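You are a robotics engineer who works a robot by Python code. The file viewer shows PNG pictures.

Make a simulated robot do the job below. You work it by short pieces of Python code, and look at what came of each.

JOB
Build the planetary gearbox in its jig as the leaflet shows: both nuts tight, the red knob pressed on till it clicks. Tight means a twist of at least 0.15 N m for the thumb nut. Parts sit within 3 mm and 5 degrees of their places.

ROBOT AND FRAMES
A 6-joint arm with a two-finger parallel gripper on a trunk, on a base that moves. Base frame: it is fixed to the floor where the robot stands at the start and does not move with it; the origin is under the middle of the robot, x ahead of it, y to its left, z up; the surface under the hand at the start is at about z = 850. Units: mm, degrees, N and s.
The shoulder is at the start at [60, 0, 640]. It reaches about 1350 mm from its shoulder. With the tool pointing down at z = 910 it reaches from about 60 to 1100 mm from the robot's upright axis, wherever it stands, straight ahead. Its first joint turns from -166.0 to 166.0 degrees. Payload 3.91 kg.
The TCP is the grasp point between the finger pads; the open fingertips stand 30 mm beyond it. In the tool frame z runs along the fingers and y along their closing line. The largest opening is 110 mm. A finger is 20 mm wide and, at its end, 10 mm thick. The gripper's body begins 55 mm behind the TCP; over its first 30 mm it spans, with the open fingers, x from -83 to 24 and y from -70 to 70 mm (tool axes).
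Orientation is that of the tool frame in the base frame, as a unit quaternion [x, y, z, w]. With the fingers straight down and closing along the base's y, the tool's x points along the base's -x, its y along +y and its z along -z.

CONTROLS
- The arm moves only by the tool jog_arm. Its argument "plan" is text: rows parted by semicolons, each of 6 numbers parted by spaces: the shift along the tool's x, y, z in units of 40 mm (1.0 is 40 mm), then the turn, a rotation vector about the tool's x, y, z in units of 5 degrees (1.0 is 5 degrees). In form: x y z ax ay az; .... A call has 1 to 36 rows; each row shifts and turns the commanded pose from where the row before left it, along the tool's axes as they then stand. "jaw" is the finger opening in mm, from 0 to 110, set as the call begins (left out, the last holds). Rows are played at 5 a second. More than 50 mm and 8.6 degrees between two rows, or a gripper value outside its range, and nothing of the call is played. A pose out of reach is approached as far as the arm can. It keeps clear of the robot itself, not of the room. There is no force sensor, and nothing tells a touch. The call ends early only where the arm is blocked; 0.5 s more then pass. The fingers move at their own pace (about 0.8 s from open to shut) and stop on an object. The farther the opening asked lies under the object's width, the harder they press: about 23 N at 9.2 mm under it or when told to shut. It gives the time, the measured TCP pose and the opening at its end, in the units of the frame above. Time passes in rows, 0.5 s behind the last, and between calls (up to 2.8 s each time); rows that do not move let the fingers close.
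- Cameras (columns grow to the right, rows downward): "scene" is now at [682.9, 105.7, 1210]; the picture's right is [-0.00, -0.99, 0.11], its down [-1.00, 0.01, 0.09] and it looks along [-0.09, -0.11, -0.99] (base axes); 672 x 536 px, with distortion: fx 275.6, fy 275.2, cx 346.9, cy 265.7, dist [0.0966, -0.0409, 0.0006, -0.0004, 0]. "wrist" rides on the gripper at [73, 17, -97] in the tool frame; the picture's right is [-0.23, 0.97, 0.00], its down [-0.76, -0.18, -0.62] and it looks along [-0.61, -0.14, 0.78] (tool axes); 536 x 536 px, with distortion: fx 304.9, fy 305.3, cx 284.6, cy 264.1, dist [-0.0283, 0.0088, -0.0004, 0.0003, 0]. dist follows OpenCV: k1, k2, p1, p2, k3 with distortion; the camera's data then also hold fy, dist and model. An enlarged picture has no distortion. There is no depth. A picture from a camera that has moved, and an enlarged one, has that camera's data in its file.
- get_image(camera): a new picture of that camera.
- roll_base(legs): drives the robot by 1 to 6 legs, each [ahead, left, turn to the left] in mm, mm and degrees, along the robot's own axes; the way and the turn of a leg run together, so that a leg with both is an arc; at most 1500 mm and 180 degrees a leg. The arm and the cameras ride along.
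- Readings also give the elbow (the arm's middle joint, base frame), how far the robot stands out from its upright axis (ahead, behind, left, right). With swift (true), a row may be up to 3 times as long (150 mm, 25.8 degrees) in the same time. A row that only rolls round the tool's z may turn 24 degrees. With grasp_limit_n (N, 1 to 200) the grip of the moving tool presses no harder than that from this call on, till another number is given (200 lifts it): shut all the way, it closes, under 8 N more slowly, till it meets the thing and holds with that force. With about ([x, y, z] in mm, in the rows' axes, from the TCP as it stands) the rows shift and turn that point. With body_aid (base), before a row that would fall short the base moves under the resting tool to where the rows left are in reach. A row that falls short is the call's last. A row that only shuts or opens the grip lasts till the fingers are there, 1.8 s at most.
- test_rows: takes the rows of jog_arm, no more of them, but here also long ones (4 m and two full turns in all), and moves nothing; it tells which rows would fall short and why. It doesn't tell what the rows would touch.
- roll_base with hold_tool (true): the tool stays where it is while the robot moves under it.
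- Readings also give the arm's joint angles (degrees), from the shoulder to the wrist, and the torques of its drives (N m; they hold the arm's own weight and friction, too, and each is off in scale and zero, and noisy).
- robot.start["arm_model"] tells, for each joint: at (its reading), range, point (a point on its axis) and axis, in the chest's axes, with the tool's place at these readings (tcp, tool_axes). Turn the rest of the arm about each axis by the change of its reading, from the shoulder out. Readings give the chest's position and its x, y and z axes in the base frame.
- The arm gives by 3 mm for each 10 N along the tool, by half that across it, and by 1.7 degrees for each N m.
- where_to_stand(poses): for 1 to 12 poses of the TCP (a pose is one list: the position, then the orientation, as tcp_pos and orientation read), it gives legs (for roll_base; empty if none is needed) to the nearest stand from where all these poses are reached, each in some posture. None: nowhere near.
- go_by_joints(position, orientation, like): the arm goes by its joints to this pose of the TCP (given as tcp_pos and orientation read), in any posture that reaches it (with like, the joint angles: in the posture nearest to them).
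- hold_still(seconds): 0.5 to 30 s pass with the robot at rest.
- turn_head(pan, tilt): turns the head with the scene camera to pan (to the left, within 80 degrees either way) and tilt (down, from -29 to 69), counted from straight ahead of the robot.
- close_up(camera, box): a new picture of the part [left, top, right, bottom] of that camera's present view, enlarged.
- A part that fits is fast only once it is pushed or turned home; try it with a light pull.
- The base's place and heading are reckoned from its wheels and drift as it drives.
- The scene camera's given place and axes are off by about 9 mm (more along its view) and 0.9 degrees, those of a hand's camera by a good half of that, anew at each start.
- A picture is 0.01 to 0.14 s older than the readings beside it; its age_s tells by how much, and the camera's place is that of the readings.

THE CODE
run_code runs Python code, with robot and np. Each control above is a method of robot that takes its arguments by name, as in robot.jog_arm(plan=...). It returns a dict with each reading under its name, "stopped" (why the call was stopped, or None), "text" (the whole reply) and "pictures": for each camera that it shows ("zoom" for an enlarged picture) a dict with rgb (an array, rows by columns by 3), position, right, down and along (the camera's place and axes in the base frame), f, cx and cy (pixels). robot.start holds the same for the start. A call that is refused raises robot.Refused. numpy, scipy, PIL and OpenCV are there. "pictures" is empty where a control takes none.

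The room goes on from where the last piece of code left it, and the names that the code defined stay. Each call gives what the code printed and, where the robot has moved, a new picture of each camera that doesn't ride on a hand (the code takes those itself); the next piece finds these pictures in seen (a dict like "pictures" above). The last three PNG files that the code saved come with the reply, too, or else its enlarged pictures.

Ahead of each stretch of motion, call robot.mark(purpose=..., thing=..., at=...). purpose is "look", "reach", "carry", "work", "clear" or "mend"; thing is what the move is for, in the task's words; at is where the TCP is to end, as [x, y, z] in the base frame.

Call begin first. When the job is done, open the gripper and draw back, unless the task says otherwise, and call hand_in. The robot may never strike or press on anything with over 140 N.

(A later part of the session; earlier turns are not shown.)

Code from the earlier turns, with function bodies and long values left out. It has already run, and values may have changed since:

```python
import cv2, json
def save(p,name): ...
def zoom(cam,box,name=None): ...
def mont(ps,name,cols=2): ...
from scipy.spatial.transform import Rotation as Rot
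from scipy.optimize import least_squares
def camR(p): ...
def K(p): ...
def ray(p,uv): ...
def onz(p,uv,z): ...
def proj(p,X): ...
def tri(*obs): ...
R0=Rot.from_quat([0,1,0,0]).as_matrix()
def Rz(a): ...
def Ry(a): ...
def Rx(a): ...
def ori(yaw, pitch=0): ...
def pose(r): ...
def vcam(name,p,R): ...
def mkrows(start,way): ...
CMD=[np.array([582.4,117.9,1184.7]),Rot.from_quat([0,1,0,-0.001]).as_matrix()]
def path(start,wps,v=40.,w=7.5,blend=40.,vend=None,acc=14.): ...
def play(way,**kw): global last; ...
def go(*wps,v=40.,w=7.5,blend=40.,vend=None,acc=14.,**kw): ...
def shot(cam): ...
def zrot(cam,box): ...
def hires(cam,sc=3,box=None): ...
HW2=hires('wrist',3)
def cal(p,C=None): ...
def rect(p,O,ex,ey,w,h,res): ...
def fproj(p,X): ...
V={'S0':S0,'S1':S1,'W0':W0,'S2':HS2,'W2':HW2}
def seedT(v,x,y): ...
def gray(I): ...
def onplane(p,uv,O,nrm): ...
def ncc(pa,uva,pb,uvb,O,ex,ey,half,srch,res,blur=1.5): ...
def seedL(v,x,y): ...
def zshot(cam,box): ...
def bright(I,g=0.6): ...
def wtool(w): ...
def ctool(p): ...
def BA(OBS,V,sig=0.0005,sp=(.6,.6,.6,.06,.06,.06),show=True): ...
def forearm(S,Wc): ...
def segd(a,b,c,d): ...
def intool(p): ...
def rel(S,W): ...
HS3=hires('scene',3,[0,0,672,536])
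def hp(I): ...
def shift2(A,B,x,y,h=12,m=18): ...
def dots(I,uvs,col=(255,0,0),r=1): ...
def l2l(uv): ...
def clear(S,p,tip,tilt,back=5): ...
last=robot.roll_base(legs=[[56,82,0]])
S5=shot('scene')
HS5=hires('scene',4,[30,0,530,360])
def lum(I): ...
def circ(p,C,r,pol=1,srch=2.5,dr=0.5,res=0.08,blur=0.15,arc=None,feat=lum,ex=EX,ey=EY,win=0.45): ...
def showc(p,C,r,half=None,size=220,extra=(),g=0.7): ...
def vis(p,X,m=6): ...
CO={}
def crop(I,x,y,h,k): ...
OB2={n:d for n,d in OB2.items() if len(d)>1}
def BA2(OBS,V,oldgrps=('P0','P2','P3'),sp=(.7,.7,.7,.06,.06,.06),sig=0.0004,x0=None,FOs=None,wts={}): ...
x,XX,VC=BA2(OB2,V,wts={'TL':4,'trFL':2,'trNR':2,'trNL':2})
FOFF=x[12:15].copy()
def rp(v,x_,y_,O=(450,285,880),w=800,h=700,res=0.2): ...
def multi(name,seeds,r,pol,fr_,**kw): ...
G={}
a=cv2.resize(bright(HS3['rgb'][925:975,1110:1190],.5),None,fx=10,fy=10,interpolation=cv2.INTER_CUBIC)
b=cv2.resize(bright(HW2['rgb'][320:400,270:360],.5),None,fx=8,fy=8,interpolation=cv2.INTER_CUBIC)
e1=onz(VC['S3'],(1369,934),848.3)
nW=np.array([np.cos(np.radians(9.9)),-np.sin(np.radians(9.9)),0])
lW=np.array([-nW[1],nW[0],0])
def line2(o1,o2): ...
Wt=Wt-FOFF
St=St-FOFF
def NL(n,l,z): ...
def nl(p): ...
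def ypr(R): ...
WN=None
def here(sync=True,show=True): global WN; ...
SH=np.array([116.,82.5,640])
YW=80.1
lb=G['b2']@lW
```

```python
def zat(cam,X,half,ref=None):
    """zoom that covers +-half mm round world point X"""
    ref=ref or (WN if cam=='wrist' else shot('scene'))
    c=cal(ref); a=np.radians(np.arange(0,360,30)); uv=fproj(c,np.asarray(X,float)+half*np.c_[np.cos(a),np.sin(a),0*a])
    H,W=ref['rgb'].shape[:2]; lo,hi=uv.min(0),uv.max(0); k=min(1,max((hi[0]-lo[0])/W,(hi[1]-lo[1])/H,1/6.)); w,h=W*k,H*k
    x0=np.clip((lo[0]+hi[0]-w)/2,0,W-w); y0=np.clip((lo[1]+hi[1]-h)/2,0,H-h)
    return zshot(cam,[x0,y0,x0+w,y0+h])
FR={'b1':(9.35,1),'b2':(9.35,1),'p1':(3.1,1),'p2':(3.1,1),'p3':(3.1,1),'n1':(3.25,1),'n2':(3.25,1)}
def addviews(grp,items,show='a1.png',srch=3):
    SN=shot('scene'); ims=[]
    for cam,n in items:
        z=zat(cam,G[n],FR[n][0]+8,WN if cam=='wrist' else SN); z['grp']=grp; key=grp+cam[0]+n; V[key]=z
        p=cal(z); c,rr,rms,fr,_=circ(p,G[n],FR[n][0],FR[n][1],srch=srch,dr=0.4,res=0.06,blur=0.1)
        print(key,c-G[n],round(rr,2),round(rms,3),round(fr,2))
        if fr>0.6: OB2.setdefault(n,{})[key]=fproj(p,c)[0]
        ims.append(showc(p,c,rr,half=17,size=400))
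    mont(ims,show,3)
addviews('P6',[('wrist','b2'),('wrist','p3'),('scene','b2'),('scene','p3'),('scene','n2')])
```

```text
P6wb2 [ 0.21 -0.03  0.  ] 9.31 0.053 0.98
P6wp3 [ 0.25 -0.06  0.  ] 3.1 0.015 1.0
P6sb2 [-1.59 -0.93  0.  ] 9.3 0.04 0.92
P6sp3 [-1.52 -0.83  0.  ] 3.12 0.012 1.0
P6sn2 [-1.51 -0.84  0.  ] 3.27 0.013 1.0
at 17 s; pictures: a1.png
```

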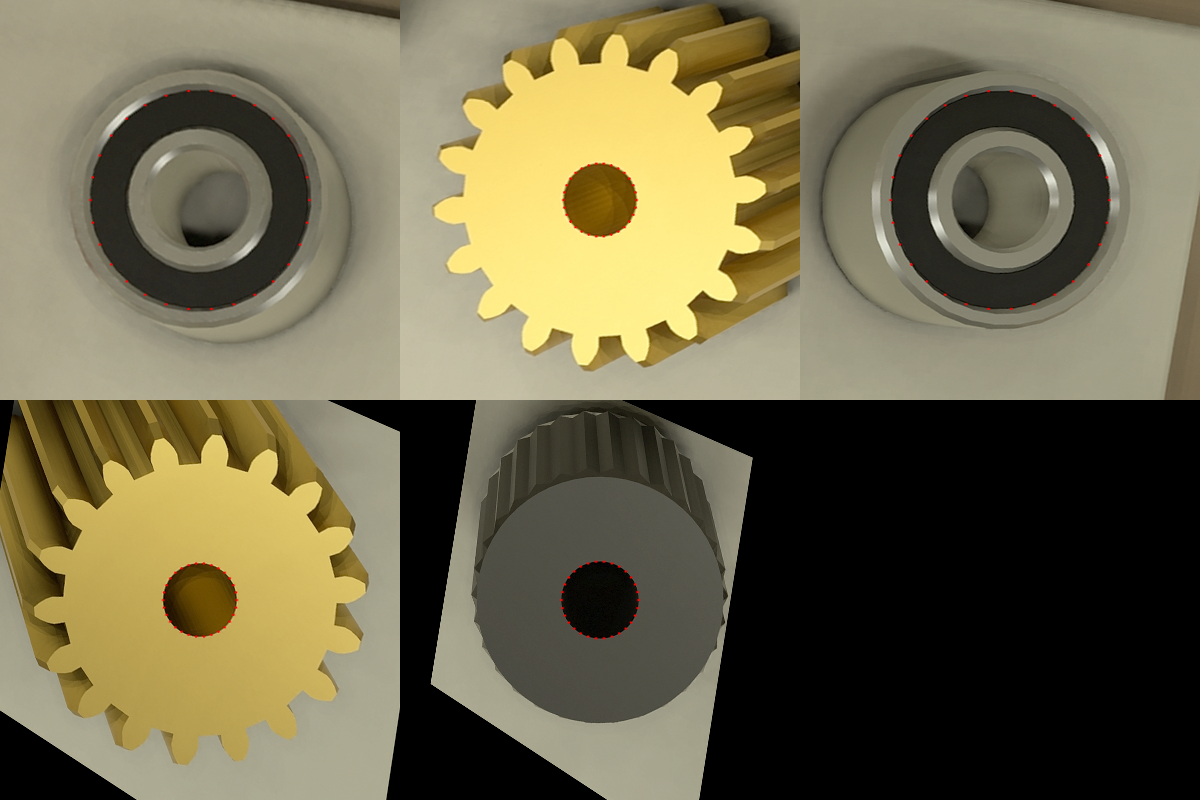

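```python
def grip(j,n=1,**kw):
    return play([(CMD[0].copy(),CMD[1].copy())]*n,jaw=j,**kw)
go((NL(803,lb,905),ori(YW)),(NL(803,lb,891.5),ori(YW)),v=15,vend=4,acc=8,blend=8)
here(sync=False)
grip(0)
here(sync=False)
pc=CMD[0]+[0,0,-26.5]
mont([zat('wrist',pc,26),zat('scene',pc,26)],'a1.png')
```

```text
t 18.5 tcp [ 794.6 -127.   891.2] err [ 1.72  0.54 -0.3 ] rot [ 0.07 -0.09  0.24] open 56.7 tq [-0.31, -38.41, 0.51, -16.79, 0.21, -0.02, -0.08]
true [ 794.33 -128.05  890.36] yaw/lean [80.32 -0.04  0.05] | vs cmd [ 1.45 -0.51 -1.14] [0.05 0.04 0.22]
t 19.2 tcp [ 794.7 -127.2  891.5] err [1.82 0.34 0.  ] rot [0.09 0.07 0.24] open 21.0 tq [-0.85, -37.49, 0.17, -16.83, 0.27, 0.25, -0.08]
true [ 794.51 -128.24  890.7 ] yaw/lean [80.32 -0.11  0.11] | vs cmd [ 1.63 -0.7  -0.8 ] [0.11 0.11 0.22]
at 19 s; pictures: scene, a1.png
```

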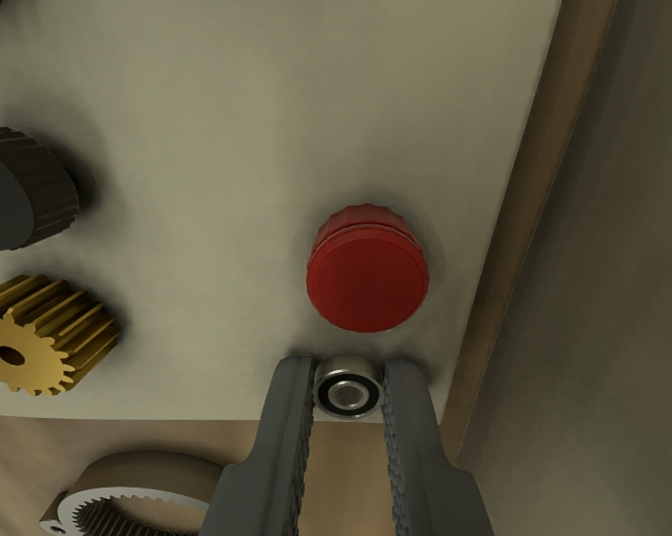

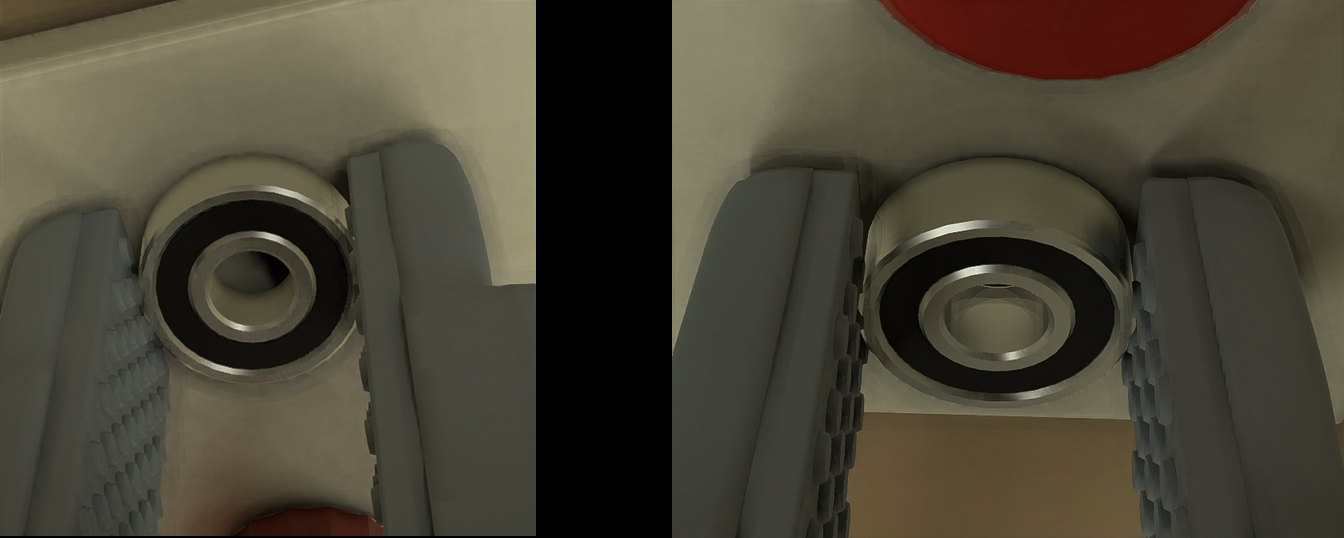

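```python
z=zat('wrist',pc,16); c,rr,rms,fr,_=circ(cal(z),[*CMD[0][:2]+[1.6,-.7],865],9.33,1,srch=3,dr=.3,res=.06,blur=.1); t,R=wtool(WN)
HELD=R.T@(c-t); print('held',HELD,rr,rms,fr)
LTL=np.array([550.,138.5,1116]); LTR=np.array([458.5,-270.5,1116.]); LBL=np.array([403,171,853.])
la=(LTR-LTL);lb_=(LBL-LTL); ln_=np.cross(la,lb_); ln_/=np.linalg.norm(ln_)
def dleaf(P):
    d=P-LTL; s=np.clip(d@la/(la@la),0,1); t=np.clip(d@lb_/(lb_@lb_),0,1)
    return np.linalg.norm(d-s[:,None]*la-t[:,None]*lb_,axis=1)-2
def handpts(op=40):
    yy=max(57,op/2+15); L=[]
    for x_ in (-24,24):
        for y_ in (-1,0,1):
            L+=[(x_,y_*yy,-55,0,'body'),(x_,y_*57,-120,0,'body')]
    L+=[(88,20,-118,30,'wcam'),(-72,0,-103,40,'head'),(-84.5,0,-128,28,'head'),(-66,0,-55,27,'head'),(0,0,-160,48,'wrist'),(0,0,-205,52,'wrist')]
    L+=[(x_,y_*(op/2+15),z_,0,'finger') for x_ in (-10,10) for y_ in (-1,1) for z_ in (30,-20)]
    return np.array([l[:3] for l in L],float),np.array([l[3] for l in L],float),[l[4] for l in L]
def check(way,op=40):
    H,r_,nm=handpts(op); out={}
    def upd(k,v,i):
        if k not in out or v<out[k][0]: out[k]=(round(float(v),1),i)
    for i,(p,R) in enumerate(way):
        P=p+H@R.T; d=dleaf(P)-r_; w=869-P@nW-r_
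        upd('leaf',d.min(),(i,nm[d.argmin()])); upd('wall',w.min(),(i,nm[w.argmin()]))
        Wc=p-R[:,2]*205; E,F0,th=forearm(SH,Wc); upd('forearm',(dleaf(Wc+np.linspace(0,1,140)[:,None]*(F0-Wc))-42).min(),i)
        U=SH+np.linspace(.2,.45,20)[:,None]*(E-SH); upd('upperarm',(np.hypot(np.maximum(231-U@nW,0),np.maximum(np.abs(U[:,2]-828)-20,0))-48).min(),i)
    return out
def plan(*wps,v=40.,w=7.5,blend=40.,vend=None,acc=14.,op=40):
    way=path(tuple(CMD),[(np.array(p,float),R) for p,R in wps],v,w,blend,vend,acc); print(len(way),'rows',check(way,op)); return way
JC=np.array([450.64,284.07,0]); print(nl(JC))
here()
YJ=-9.9
def tcp_for(X,R,held=None): return np.asarray(X,float)-R@(HELD if held is None else held)
hov=tcp_for(JC+[0,0,877.7+7+12],ori(YJ))
way=plan((NL(800,lb,965),ori(YW)),(NL(720,250,995),ori(55)),(NL(590,362,995),ori(15)),(np.r_[hov[:2],985],ori(YJ)),(hov,ori(YJ)),blend=[35,70,70,45],vend=7)
```

```text
held [ 0.67 -0.01 25.7 ] 9.258282675942974 0.047950352321700196 0.9666666666666667
[395.09 357.32   0.  ]
true [ 794.51 -128.24  890.7 ] yaw/lean [80.32 -0.11  0.11] | vs cmd [ 1.63 -0.7  -0.8 ] [0.11 0.11 0.22]
23 rows {'leaf': (31.4, (11, 'wcam')), 'wall': (7.5, (0, 'body')), 'forearm': (26.4, 0), 'upperarm': (21.9, 0)}
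at 19 s; pictures: 165_zoom.png
```

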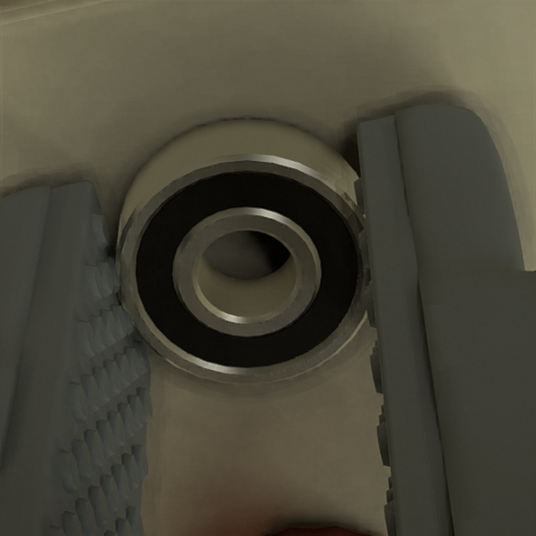

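```python
robot.mark(purpose='carry',thing='bearing',at=(hov-[0,0,16]).tolist())
play(way); t,R=here()
SN=shot('scene')
zw=zat('wrist',JC+[-3,0,880],22); zs=zat('scene',JC+[3,0,880],22,SN)
mont([zw,zs],'a1.png'); save(WN,'w.png')
```

```text
t 24.7 tcp [452.  284.3 923.2] err [0.7  0.33 0.8 ] rot [0.01 0.11 0.14] open 21.0 tq [-0.36, -4.98, 0.07, -17.44, -0.02, 0.11, -0.11]
true [448.97 283.81 924.17] yaw/lean [-9.79 -0.15 -0.04] | vs cmd [-2.34 -0.16  1.77] [-0.04  0.15  0.11]
at 25 s; pictures: scene, a1.png, w.png
```

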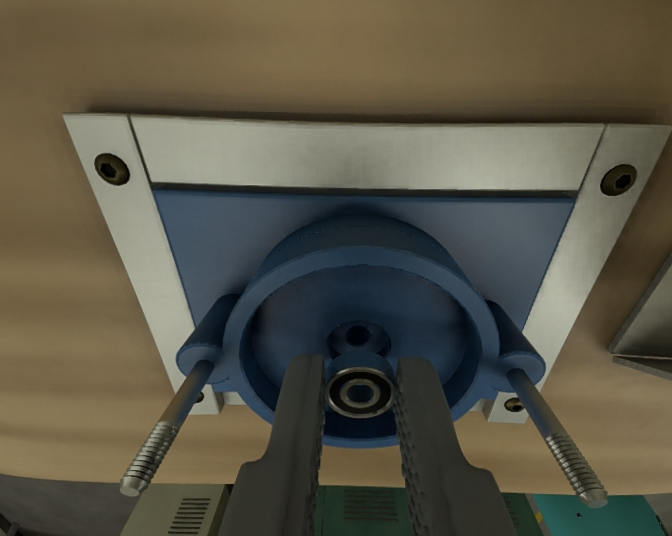

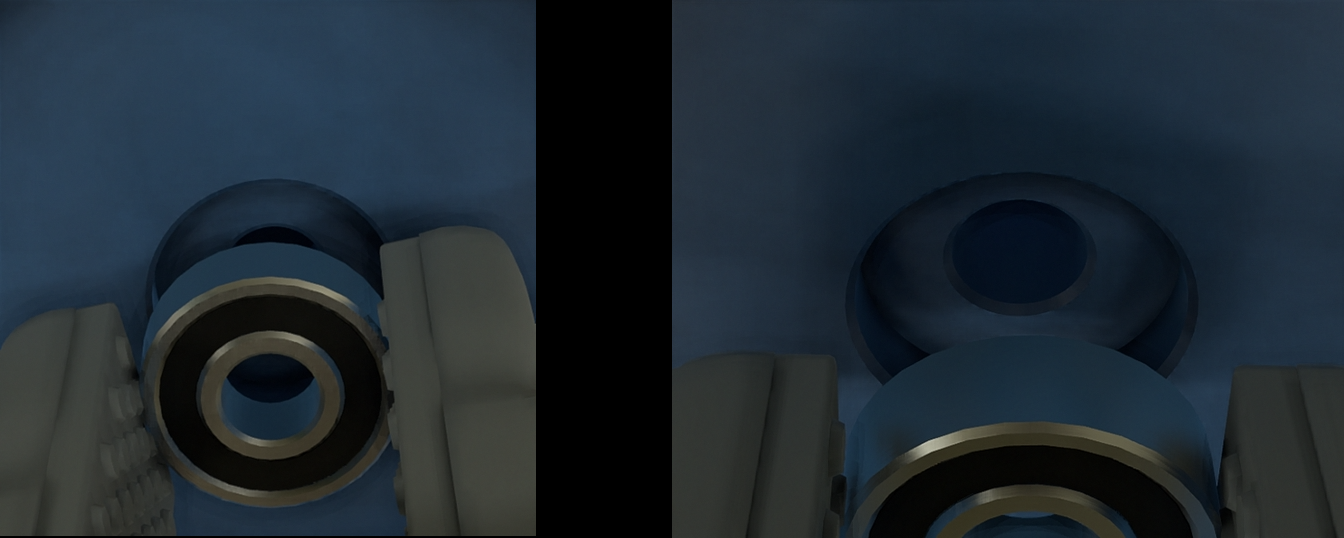

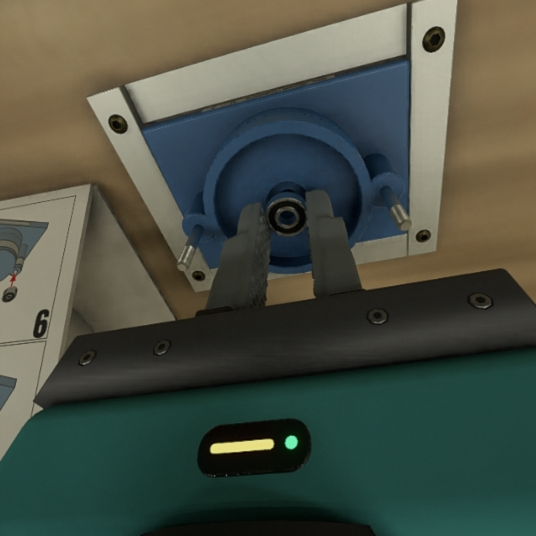

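```python
for n in ('scrFL','scrFR','scrNR'): G[n]=XX[n]; FR[n]=(5.0,1)
G['scrNL']=G['scrFL']+G['scrNR']-G['scrFR']; FR['scrNL']=(5.0,1)
OB2['scrNL']={'S2':CO['scrNL']['S2'][0]}
addviews('P7',[('wrist',n) for n in ('scrFL','scrFR','scrNR','scrNL')]+[('scene','scrFL'),('scene','scrFR')],srch=4)
zr=zat('wrist',JC+[0,0,887.7],56); zr2=zat('scene',JC+[0,0,887.7],56,SN)
ims=[]
for z,C,r,pol,arc in ((zw,JC+[0,0,877.7],11.7,1,[(100,240)]),(zs,JC+[0,0,877.7],11.7,1,[(-100,80)]),(zs,JC+[0,0,873],4.7,1,None),(zr,JC+[0,0,887.7],38.3,1,None),(zr2,JC+[0,0,887.7],38.3,1,None),(zw,t+R@HELD,9.27,1,None),):
    p=cal(z); c,rr,rms,fr,_=circ(p,C,r,pol,srch=3.5,dr=.5,res=.06 if r<20 else .1,blur=.12,arc=arc); print(c,c-C,round(rr,2),round(rms,3),round(fr,2)); ims.append(showc(p,c,rr,size=500,g=.5))
mont(ims,'a2.png',3)
```

```text
P7wscrFL [-0.31 -0.48  0.  ] 5.16 0.078 0.88
P7wscrFR [-0.62 -1.4   0.  ] 5.18 0.071 0.77
P7wscrNR [-1.35 -1.45  0.  ] 5.1 0.069 0.99
P7wscrNL [-1.24 -0.37  0.  ] 5.05 0.049 1.0
P7sscrFL [-0.24 -1.2   0.  ] 5.19 0.076 0.79
P7sscrFR [-0.11 -0.89  0.  ] 5.03 0.056 0.67
[450.23 283.36 877.7 ] [-0.41 -0.71  0.  ] 11.97 0.012 0.92
[449.89 283.26 877.7 ] [-0.75 -0.81  0.  ] 11.96 0.048 0.75
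[450.86 283.14 873.  ] [ 0.22 -0.93  0.  ] 4.77 0.028 0.98
[449.91 283.47 887.7 ] [-0.73 -0.6   0.  ] 38.42 0.042 0.69
[450.79 283.06 887.7 ] [ 0.15 -1.01  0.  ] 38.31 0.065 0.45
[448.33 283.84 898.47] [ 0.09 -0.05  0.  ] 9.25 0.048 1.0
at 25 s; pictures: a1.png, a2.png
```

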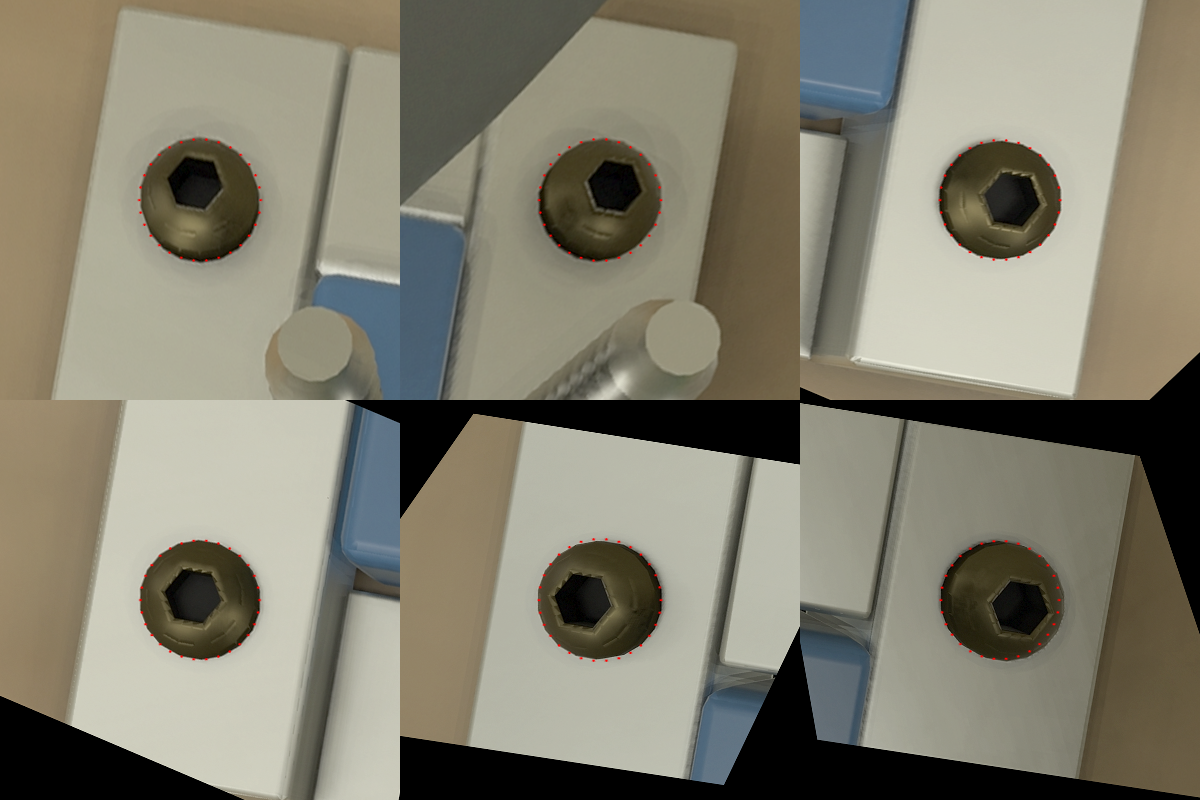

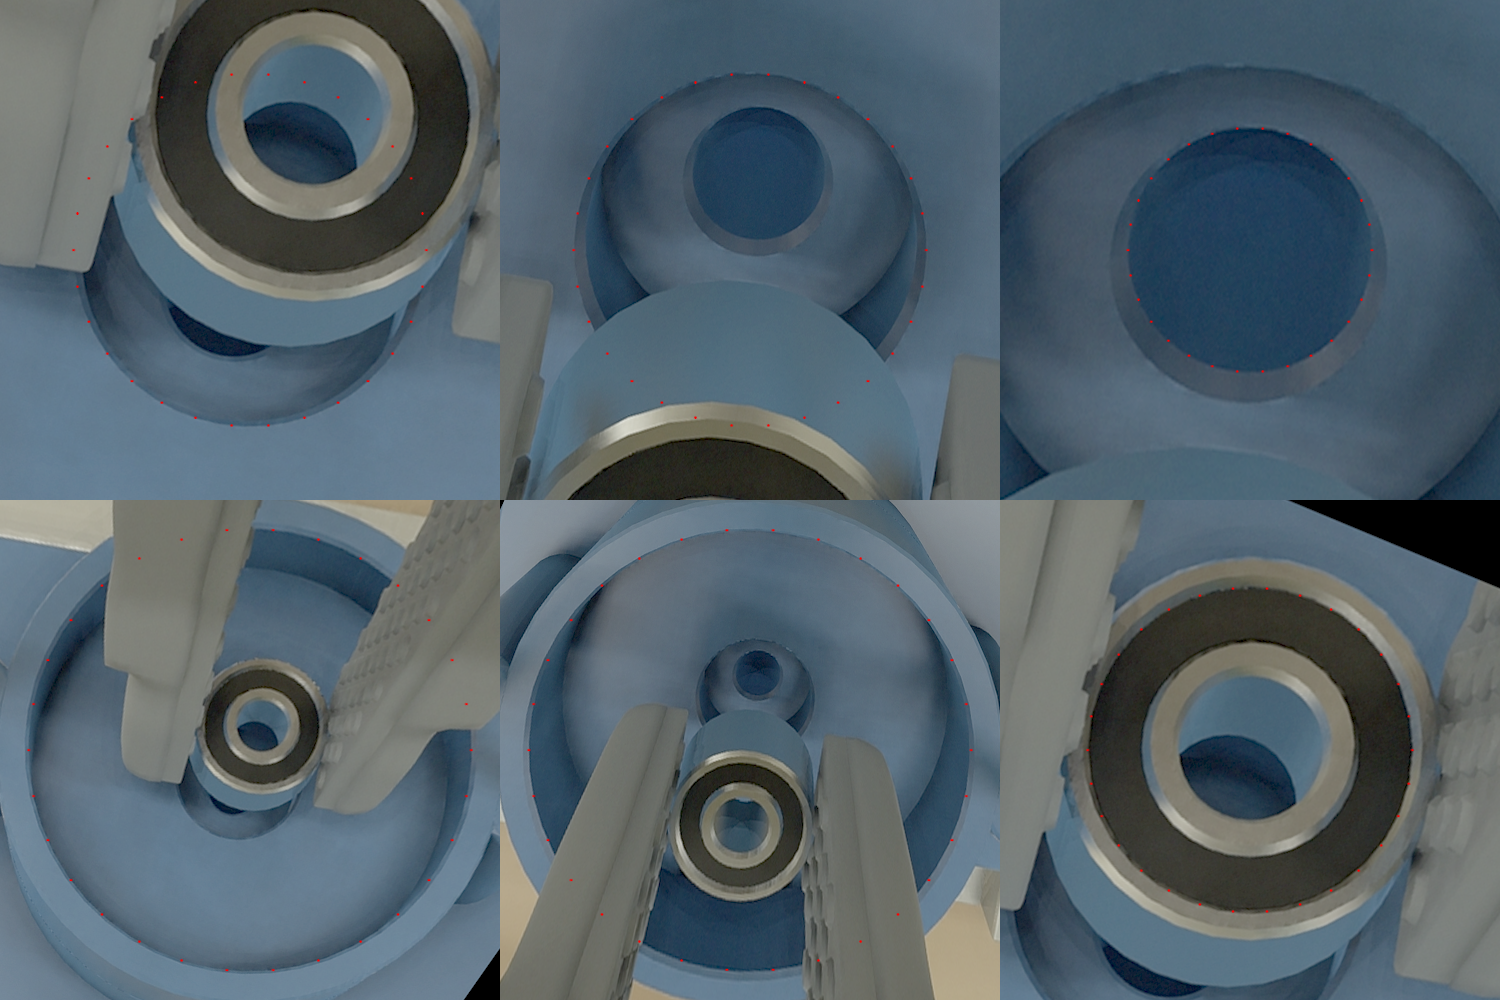

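```python
def shifted(p,d):
    q=cal(p); q['position']=q['position']+d; return q
zb=zat('scene',t+R@HELD,13,SN); p=cal(zb); Xh=t+R@HELD
c,rr,rms,fr,_=circ(p,Xh,9.27,1,srch=3,dr=.4,res=.06,blur=.1); print(c-Xh,rr,rms,fr)
c2=p['position']+(c-p['position'])*9.26/rr; dS=Xh-c2; print('scene shift',dS,R.T@dS)
for d in (dS,Xh-c):
    a=circ(cal(zw),JC+[0,0,877.7],11.97,1,srch=2,dr=.3,res=.06,blur=.12,arc=[(100,240)]); q=shifted(zs,d); b=circ(q,JC+[0,0,877.7],11.97,1,srch=2,dr=.3,res=.06,blur=.12,arc=[(-100,80)])
    print(tri((cal(zw),fproj(cal(zw),a[0])[0]),(q,fproj(q,b[0])[0])),a[1],b[1])
zst=[]
for s_ in (-50,50):
    X=JC+lW*s_+[0,0,922.1]; o=[]
    for cam in ('wrist','scene'):
        z=zat(cam,X,8,WN if cam=='wrist' else SN); q=cal(z) if cam=='wrist' else shifted(z,dS)
        c,rr,rms,fr,_=circ(q,X,2.0,0,srch=2,dr=.3,res=.04,blur=.06); o.append((q,fproj(q,c)[0])); zst.append(showc(q,c-[0,0,0],rr,half=9,size=400)); print(c,rr,fr)
    print('stud',tri(*o))
zst+=[zat('scene',JC+lW*50+[0,0,914],12,SN)['rgb']]
mont(zst,'a1.png',3)
```

```text
[ 3.02 -0.86  0.  ] 9.521429537419687 0.04264661514877091 0.4111111111111111
scene shift [-5.    1.08 -1.51] [5.11 0.22 1.52]
(array([451.02, 284.31, 876.51]), [1.21, 1.21]) 11.965542277990345 11.608151916935702
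(array([449.75, 284.41, 879.04]), [0.79, 0.79]) 11.965542277990345 12.229661458280312
[441.36 233.8  922.1 ] 2.003173994624062 0.9055555555555556
[441.96 233.18 922.1 ] 2.319901895260921 0.23333333333333334
stud (array([441.67, 233.25, 921.82]), [0.28, 0.28])
[458.68 333.19 922.1 ] 2.0009220557173095 0.8944444444444445
[460.2  332.91 922.1 ] 1.7170062081689965 0.2611111111111111
stud (array([459.28, 333.49, 921.57]), [0.26, 0.26])
at 25 s; pictures: none, as the robot has not moved
```

```python
import itertools
_cnt=itertools.count()
def show(ims,cols=3): mont(ims,'v%03d.png'%next(_cnt),cols)
c,rr,rms,fr,_=circ(p,Xh+[1,0,0],9.27,1,srch=5,dr=.4,res=.06,blur=.1); print(c-Xh,rr,rms,fr)
c6,r6,rms,fr,_=circ(p,Xh+[0,0,0],6.1,-1,srch=4,dr=.4,res=.06,blur=.1); print(c6-Xh,r6,rms,fr)
pw=cal(zw); c7,r7,rms,fr,_=circ(pw,Xh,6.1,-1,srch=2,dr=.4,res=.06,blur=.1); print(c7-Xh,r7,rms,fr)
show([showc(p,c,rr,size=400),showc(p,c6,r6,half=14,size=400)]+zst)
```

```text
[ 3.55 -0.94  0.  ] 9.045399893886193 0.045851108638844645 0.9611111111111111
[ 3.56 -0.92  0.  ] 6.060655747716758 0.06118289105820884 0.8555555555555555
[ 0.1  -0.04  0.  ] 6.117830142506696 0.045423163403432464 0.9444444444444444
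at 25 s; pictures: none, as the robot has not moved
```

```python
HELD=np.array([0.09,-0.13,26.7])
def rel_move(d,dyaw=0,**kw):
    kw.setdefault('v',12);kw.setdefault('vend',3);kw.setdefault('acc',6)
    return go((CMD[0]+np.array(d,float),Rz(dyaw)@CMD[1]),**kw)
def studs(ref=None,z0=922.1,sp=100.0,verbose=True):
    """jig pose in the present wrist frame from the two stud tips"""
    P=[];ims=[]
    for s_ in (-50,50):
        X=JC+lW*s_+[0,0,z0]; z=zat('wrist',X,8); q=cal(z)
        c,rr,rms,fr,_=circ(q,X,2.0,0,srch=3,dr=.2,res=.04,blur=.06); P.append(c); ims.append(showc(q,c,rr,half=6,size=200))
        if fr<0.7: print('poor stud fit',s_,fr)
    o=q['position']; k=sp/np.linalg.norm(P[1]-P[0]); P=[o+(p-o)*k for p in P]; M=(P[0]+P[1])/2; d=P[1]-P[0]
    if verbose: print('studs mid',M,'dir',np.degrees(np.arctan2(d[1],d[0])).round(2))
    return M,np.degrees(np.arctan2(d[1],d[0])),ims
M0,_,_=studs(); t0,Rt0=wtool(WN); print('tcp rel jig',t0-M0)
rel_move([0.7,0.1,-10.1])
t,R=here(); M1,_,ims=studs(); print('tcp rel jig',t-M1,'moved',t-M1-(t0-M0))
SN=shot('scene'); zw=zat('wrist',JC+[-3,0,880],20); zs=zat('scene',JC+[3,0,880],20,SN)
show([bright(zw['rgb'],.6),bright(zs['rgb'],.6)],2)
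```

```text
studs mid [449.39 283.76 923.06] dir 80.12
tcp rel jig [-0.42  0.05  1.11]
t 25.7 tcp [451.6 286.2 913.7] err [ 1.93  2.29 -0.37] rot [ 0.05 -0.03  0.03] open 21.0 tq [-0.29, -5.28, 0.56, -17.37, -0.01, -0.07, -0.09]
true [450.51 283.86 913.15] yaw/lean [-9.8  -0.11  0.07] | vs cmd [ 0.85 -0.05 -0.91] [ 0.1  -0.03 -0.02]
studs mid [451.08 283.22 921.46] dir 80.02
tcp rel jig [-0.56  0.64 -8.31] moved [-0.14  0.59 -9.42]
at 26 s; pictures: scene, v001.png
```

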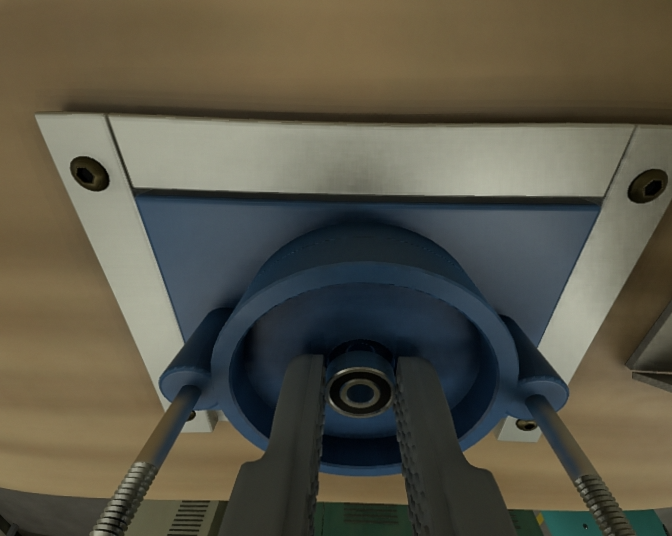

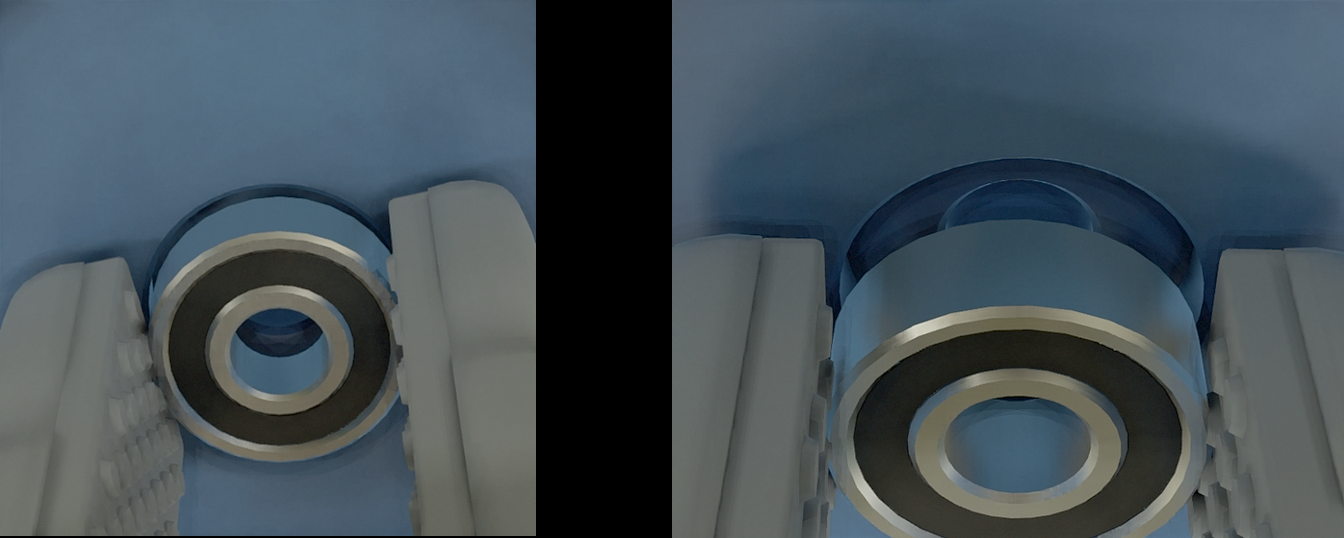

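```python
def relstereo(zw,zs,A,B,verbose=True,srch=3.5):
    """A,B: dict(C,r,pol,arcw,arcs). returns B-A with heights solved by stereo (scene camera slides freely)"""
    pw,ps=cal(zw),cal(zs); M={};ims=[]
    for nm,F in (('A',A),('B',B)):
        for cn,p in (('w',pw),('s',ps)):
            p=F.get('z'+cn) and cal(F['z'+cn]) or p
            C=np.array(F['C'],float)
            if cn=='s' and nm=='B': C=C+(M['A','s'][0]-M['A','w'][0])*0.7
            c,rr,rms,fr,_=circ(p,C,F['r'],F.get('pol',1),srch=F.get('srch',srch)+(1.5 if cn=='s' and nm=='A' else 0),dr=F.get('dr',.35),res=F.get('res',.06),blur=F.get('blur',.1),arc=F.get('arc'+cn)); M[nm,cn]=(c,rr,fr); ims.append(showc(p,c,rr,size=330,g=.55))
    ow,os_=pw['position'],ps['position']
    def res(x):
        out=[]; d=x[6:9]
        for X,nm,F in ((x[:3],'A',A),(x[3:6],'B',B)):
            rs=[]
            for cn,o,dd in (('w',ow,0*d),('s',os_,d)):
                c,rr,fr=M[nm,cn]; k=(X[2]-o[2]-dd[2])/(c[2]-o[2]); out+=list(((o+dd+(c-o)*k)-X)[:2]/0.06); rs.append(rr*k)
            out.append((rs[0]-rs[1])/0.08)
        return np.r_[out,(x[2]-A['C'][2])/0.4,d/[3,3,1.2]]
    s=least_squares(res,np.r_[A['C'],B['C'],0,0,0]); x=s.x
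    if verbose: print({k:(round(v[1],2),round(v[2],2)) for k,v in M.items()},'\nA',x[:3],'B',x[3:6],'B-A',x[3:6]-x[:3],'shift',x[6:],'res',np.abs(s.fun).max().round(1))
    return x[:3],x[3:6],ims
A_=dict(C=t+R@HELD,r=9.25); B_=dict(C=M1-[0,0,44.4],r=11.9,arcw=[(110,230)],arcs=[(-80,60)],srch=2)
zs2=zat('scene',JC+[-2,0,882],22,SN)
a,b,ims=relstereo(zw,zs2,A_,B_); show(ims,4); print('by studs',B_['C']-A_['C'])
```

```text
{('A', 'w'): (np.float64(9.32), 0.99), ('A', 's'): (np.float64(9.42), 0.96), ('B', 'w'): (np.float64(11.37), 0.75), ('B', 's'): (np.float64(11.3), 0.99)} 
A [450.37 283.64 886.51] B [451.19 282.88 876.55] B-A [ 0.82 -0.76 -9.95] shift [ 1.24 -0.38 -0.26] res 1.3
by studs [ 0.73 -0.55 -9.39]
at 26 s; pictures: v002.png
```

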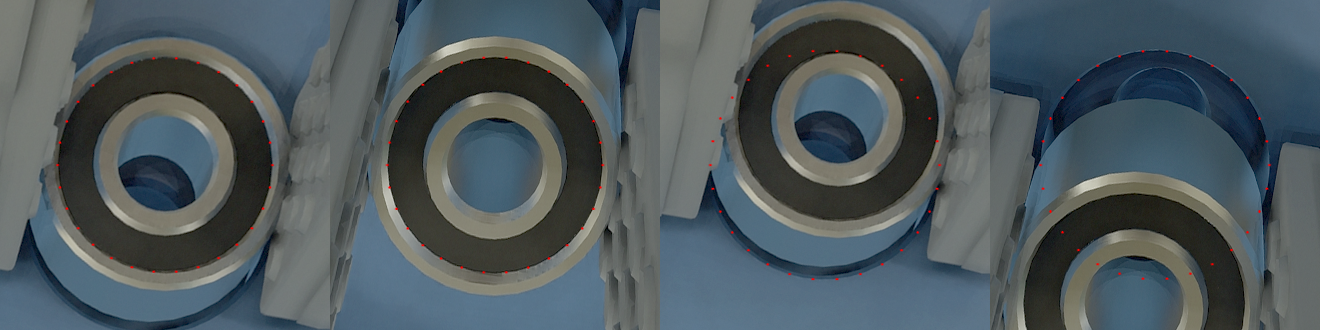

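```python
def jigrel():
    t,R=here(show=False); M,a,_=studs(verbose=False); print('tcp rel studs',t-M,'yaw-studs',(ypr(R)[0]-a).round(2),'lean',ypr(R)[1:]); return t,R,M,a
p_=CMD[0].copy()
go((p_+[.75,-.65,-1.0],CMD[1]),(p_+[.75,-.65,-5.4],CMD[1]),v=2.5,vend=3,acc=6,blend=0.5)
t,R,M,a=jigrel(); print('offset',M-[0,0,44.4]-(t+R@HELD))
SN=shot('scene'); zw=zat('wrist',JC+[-3,0,880],20); zs=zat('scene',JC+[-2,0,880],20,SN)
show([bright(zw['rgb'],.6),bright(zs['rgb'],.6)],2)
```

```text
t 26.5 tcp [452.  284.3 909.5] err [0.74 1.09 1.75] rot [-0.06  0.    0.05] open 21.0 tq [-0.52, -4.2, 0.24, -15.86, -0.09, -0.01, 0.03]
tcp rel studs [ -0.05  -0.03 -12.04] yaw-studs -89.91 lean [-0.13 -0.04]
offset [ 0.22  0.16 -5.66]
at 27 s; pictures: scene, v003.png
```

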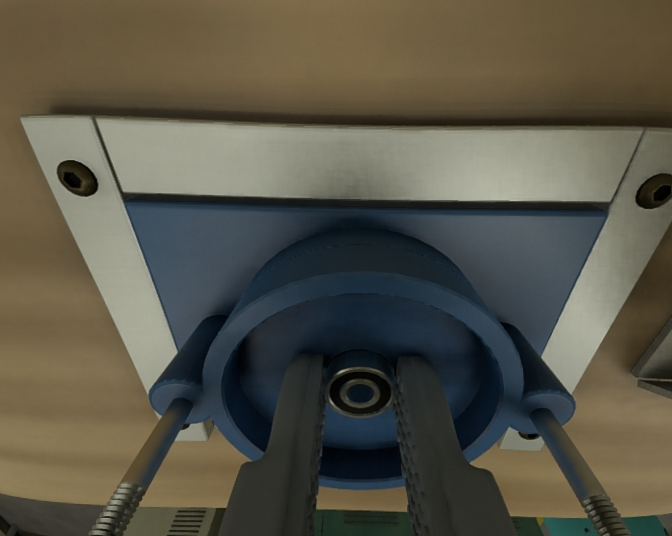

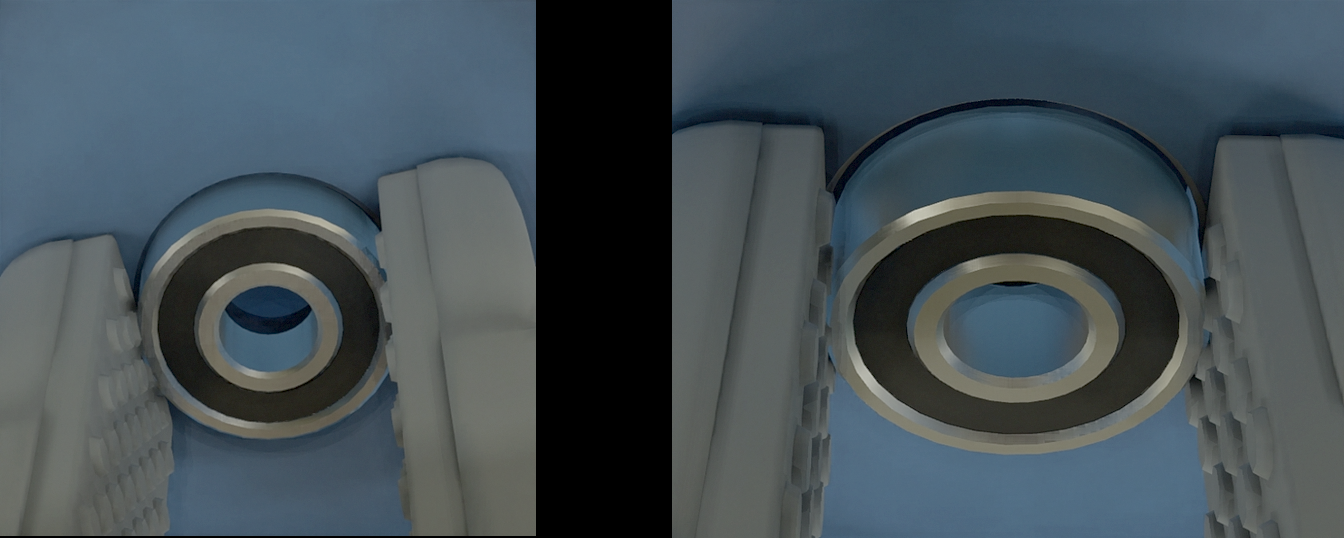

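```python
rel_move([0.2,0.15,-2.0])
t,R,M,a=jigrel(); print('offset',M-[0,0,44.4]-(t+R@HELD))
SN=shot('scene'); zw=zat('wrist',JC+[-3,0,880],20); zs=zat('scene',JC+[-2,0,880],20,SN)
c,rr,rms,fr,_=circ(cal(zw),t+R@HELD,9.3,1,srch=2,dr=.3,res=.06,blur=.1); print(R.T@(c-t),rr,fr)
show([bright(zw['rgb'],.6),bright(zs['rgb'],.6)],2)
```

```text
t 27.1 tcp [452.2 284.3 909.5] err [2.57 0.8  1.01] rot [ 0.05 -0.01  0.16] open 21.0 tq [1.33, -2.61, 0.59, -12.81, -1.01, -0.32, -0.15]
tcp rel studs [  0.14  -0.03 -12.13] yaw-studs -89.91 lean [-0.12 -0.03]
offset [ 0.03  0.16 -5.57]
[-0.02 -0.17 26.7 ] 9.330092560549522 0.9777777777777777
at 27 s; pictures: scene, v004.png
```

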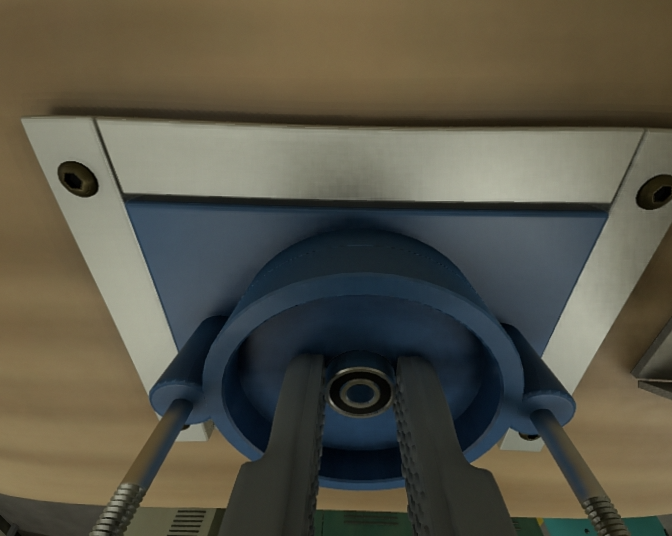

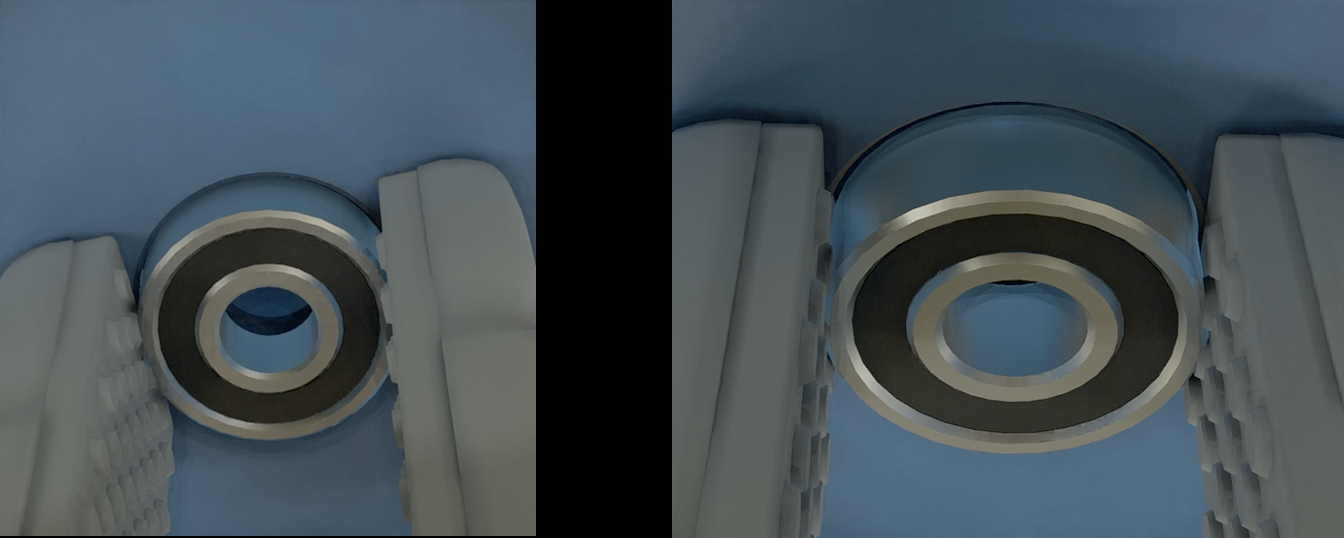

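```python
rel_move([-0.67,0.53,0])
t,R,M,a=jigrel(); print('offset',M-[0,0,44.4]-(t+R@HELD))
SN=shot('scene'); zw=zat('wrist',JC+[-3,0,880],20); zs=zat('scene',JC+[-2,0,880],20,SN)
c,rr,rms,fr,_=circ(cal(zw),t+R@HELD,9.3,1,srch=2,dr=.3,res=.06,blur=.1); print(R.T@(c-t),rr,fr)
show([bright(zw['rgb'],.6),bright(zs['rgb'],.6)],2)
```

```text
t 27.4 tcp [452.1 284.3 909.5] err [ 3.24  0.42 -0.99] rot [ 0.03 -0.12  0.17] open 21.0 tq [-0.1, -1.53, -0.13, -12.54, -0.01, -0.15, -0.15]
poor stud fit 50 0.29444444444444445
tcp rel studs [  1.48  -3.15 -16.14] yaw-studs -88.47 lean [-0.07 -0.05]
offset [-1.33  3.29 -1.56]
[ 0.01 -0.18 26.7 ] 9.31844463237149 1.0
at 27 s; pictures: scene, v005.png
```

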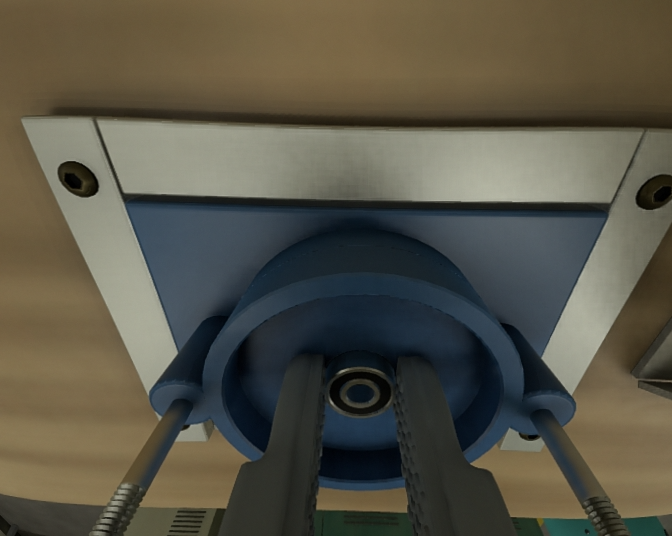

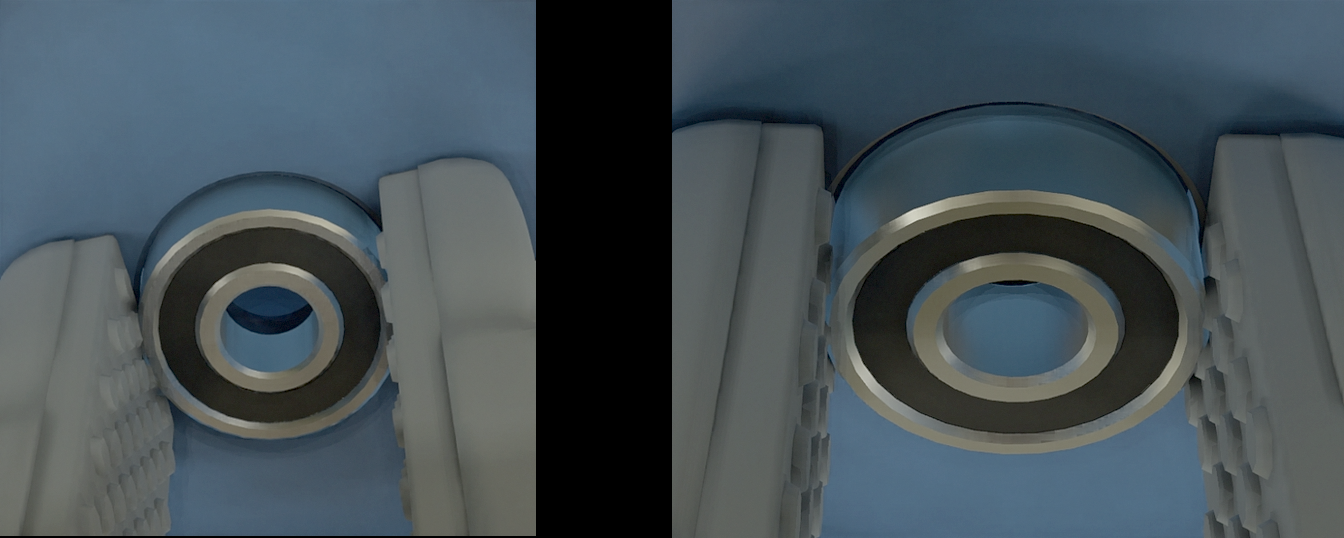

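```python
def here(sync=True,show=True):
    global WN
    WN=shot('wrist'); t,R=wtool(WN)
    # the picture's reported place is off by a few mm under load: re-anchor it on the tcp reading
    if show: print('wrist-derived',t,'yaw/lean',ypr(R),'| vs cmd',t-CMD[0])
    if sync: CMD[0],CMD[1]=t,R
    return t,R
def studs(ref=None,z0=922.1,sp=100.0,verbose=True):
    P=[];ims=[]; t,R=wtool(WN); off=t-(np.array(last['tcp_pos'])+TOFF)
    for s_ in (-50,50):
        X=JC+lW*s_+[0,0,z0]+off; z=zat('wrist',X,9); q=cal(z)
        for sr in (2.5,5):
            c,rr,rms,fr,_=circ(q,X,2.0,0,srch=sr,dr=.2,res=.04,blur=.06)
            if fr>0.7: break
        P.append(c); ims.append(showc(q,c,rr,half=6,size=200))
        if fr<0.7: print('poor stud fit',s_,fr)
    o=q['position']; k=sp/np.linalg.norm(P[1]-P[0]); P=[o+(p-o)*k for p in P]; M=(P[0]+P[1])/2; d=P[1]-P[0]
    if verbose: print('studs mid',M,'dir',np.degrees(np.arctan2(d[1],d[0])).round(2))
    return M,np.degrees(np.arctan2(d[1],d[0])),ims
TOFF=np.array([-1.5,-0.3,0.4])
rel_move([0,0,-3.5])
t,R,M,a=jigrel(); print('offset',M-[0,0,44.4]-(t+R@HELD))
SN=shot('scene'); zw=zat('wrist',t+R@HELD,20); zs=zat('scene',JC+[-2,0,880],20,SN)
c,rr,rms,fr,_=circ(cal(zw),t+R@HELD,9.3,1,srch=2,dr=.3,res=.06,blur=.1); print(R.T@(c-t),rr,fr)
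show([bright(zw['rgb'],.6),bright(zs['rgb'],.6)],2)
```

```text
t 28.0 tcp [452.1 284.3 909.5] err [2.58 0.88 2.54] rot [ 0.05 -0.07  0.17] open 21.0 tq [-0.03, 1.83, 0.17, -9.7, 0.27, -0.18, -0.16]
tcp rel studs [  0.09  -0.02 -12.14] yaw-studs -89.95 lean [-0.05 -0.05]
offset [ 0.05  0.16 -5.57]
[-0.01 -0.17 26.7 ] 9.326016611115922 0.9555555555555556
at 28 s; pictures: scene, v006.png
```

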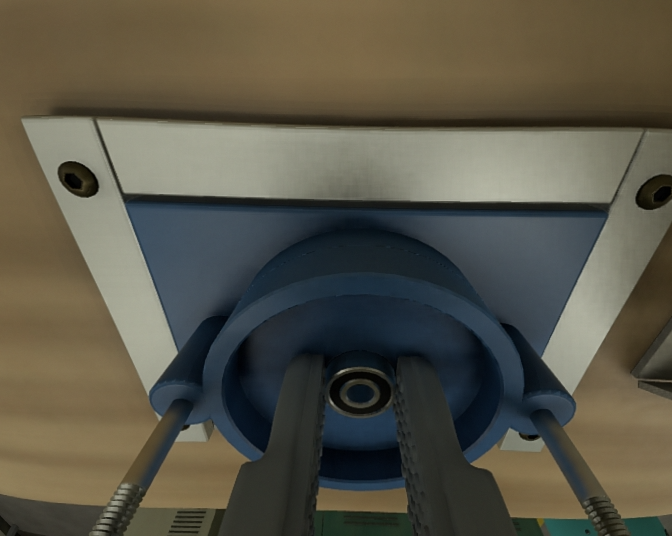

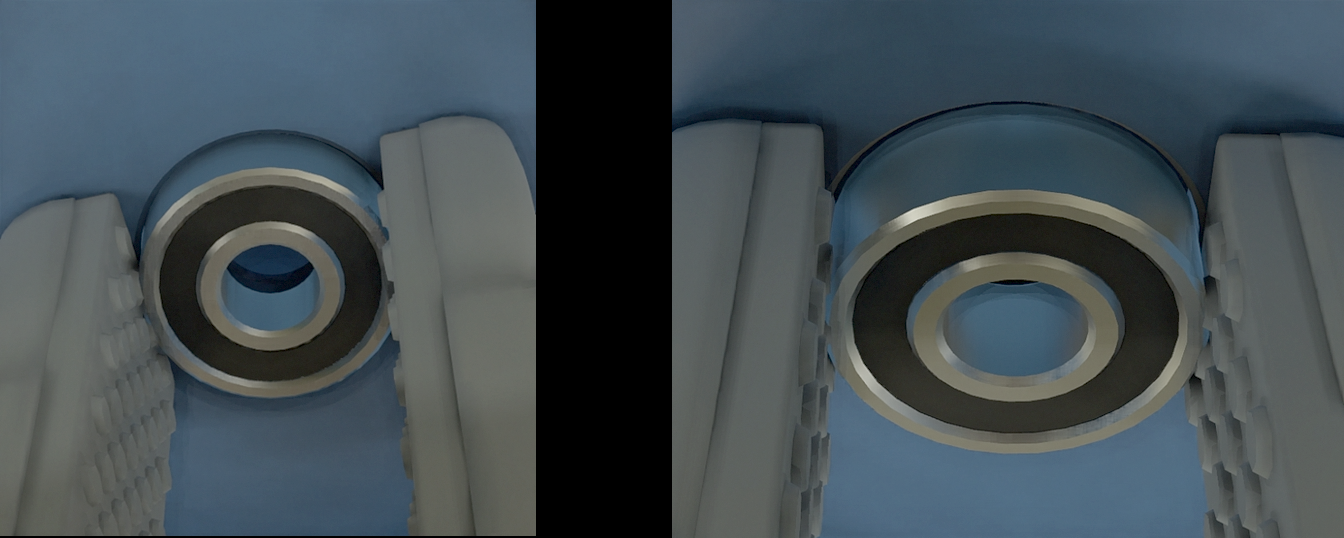

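```python
robot.mark(purpose='clear',thing='bearing',at=(CMD[0]+[0,0,1]).tolist())
rel_move([0,0,7.0],jaw=32)
t,R,M,a=jigrel()
SN=shot('scene'); zw=zat('wrist',t+R@HELD,20); zs=zat('scene',JC+[-2,0,880],20,SN)
for zz in (39,42):
    c,rr,rms,fr,_=circ(cal(zw),M-[0,0,zz],9.3,1,srch=3,dr=.3,res=.06,blur=.1); print(c-M,rr,fr)
show([bright(zw['rgb'],.6),bright(zs['rgb'],.6)],2)
```

```text
t 28.8 tcp [453.6 284.7 910.4] err [ 4.05  1.29 -7.08] rot [0.06 0.06 0.17] open 31.8 tq [0.37, -4.67, 0.13, -17.53, -0.15, -0.19, -0.13]
tcp rel studs [  0.34   0.55 -12.11] yaw-studs -89.94 lean [-0.19 -0.05]
[ -1.91   0.63 -39.  ] 9.102797106689884 0.9777777777777777
[ -0.38  -0.04 -42.  ] 9.305263107109552 0.9611111111111111
at 29 s; pictures: scene, v007.png
```

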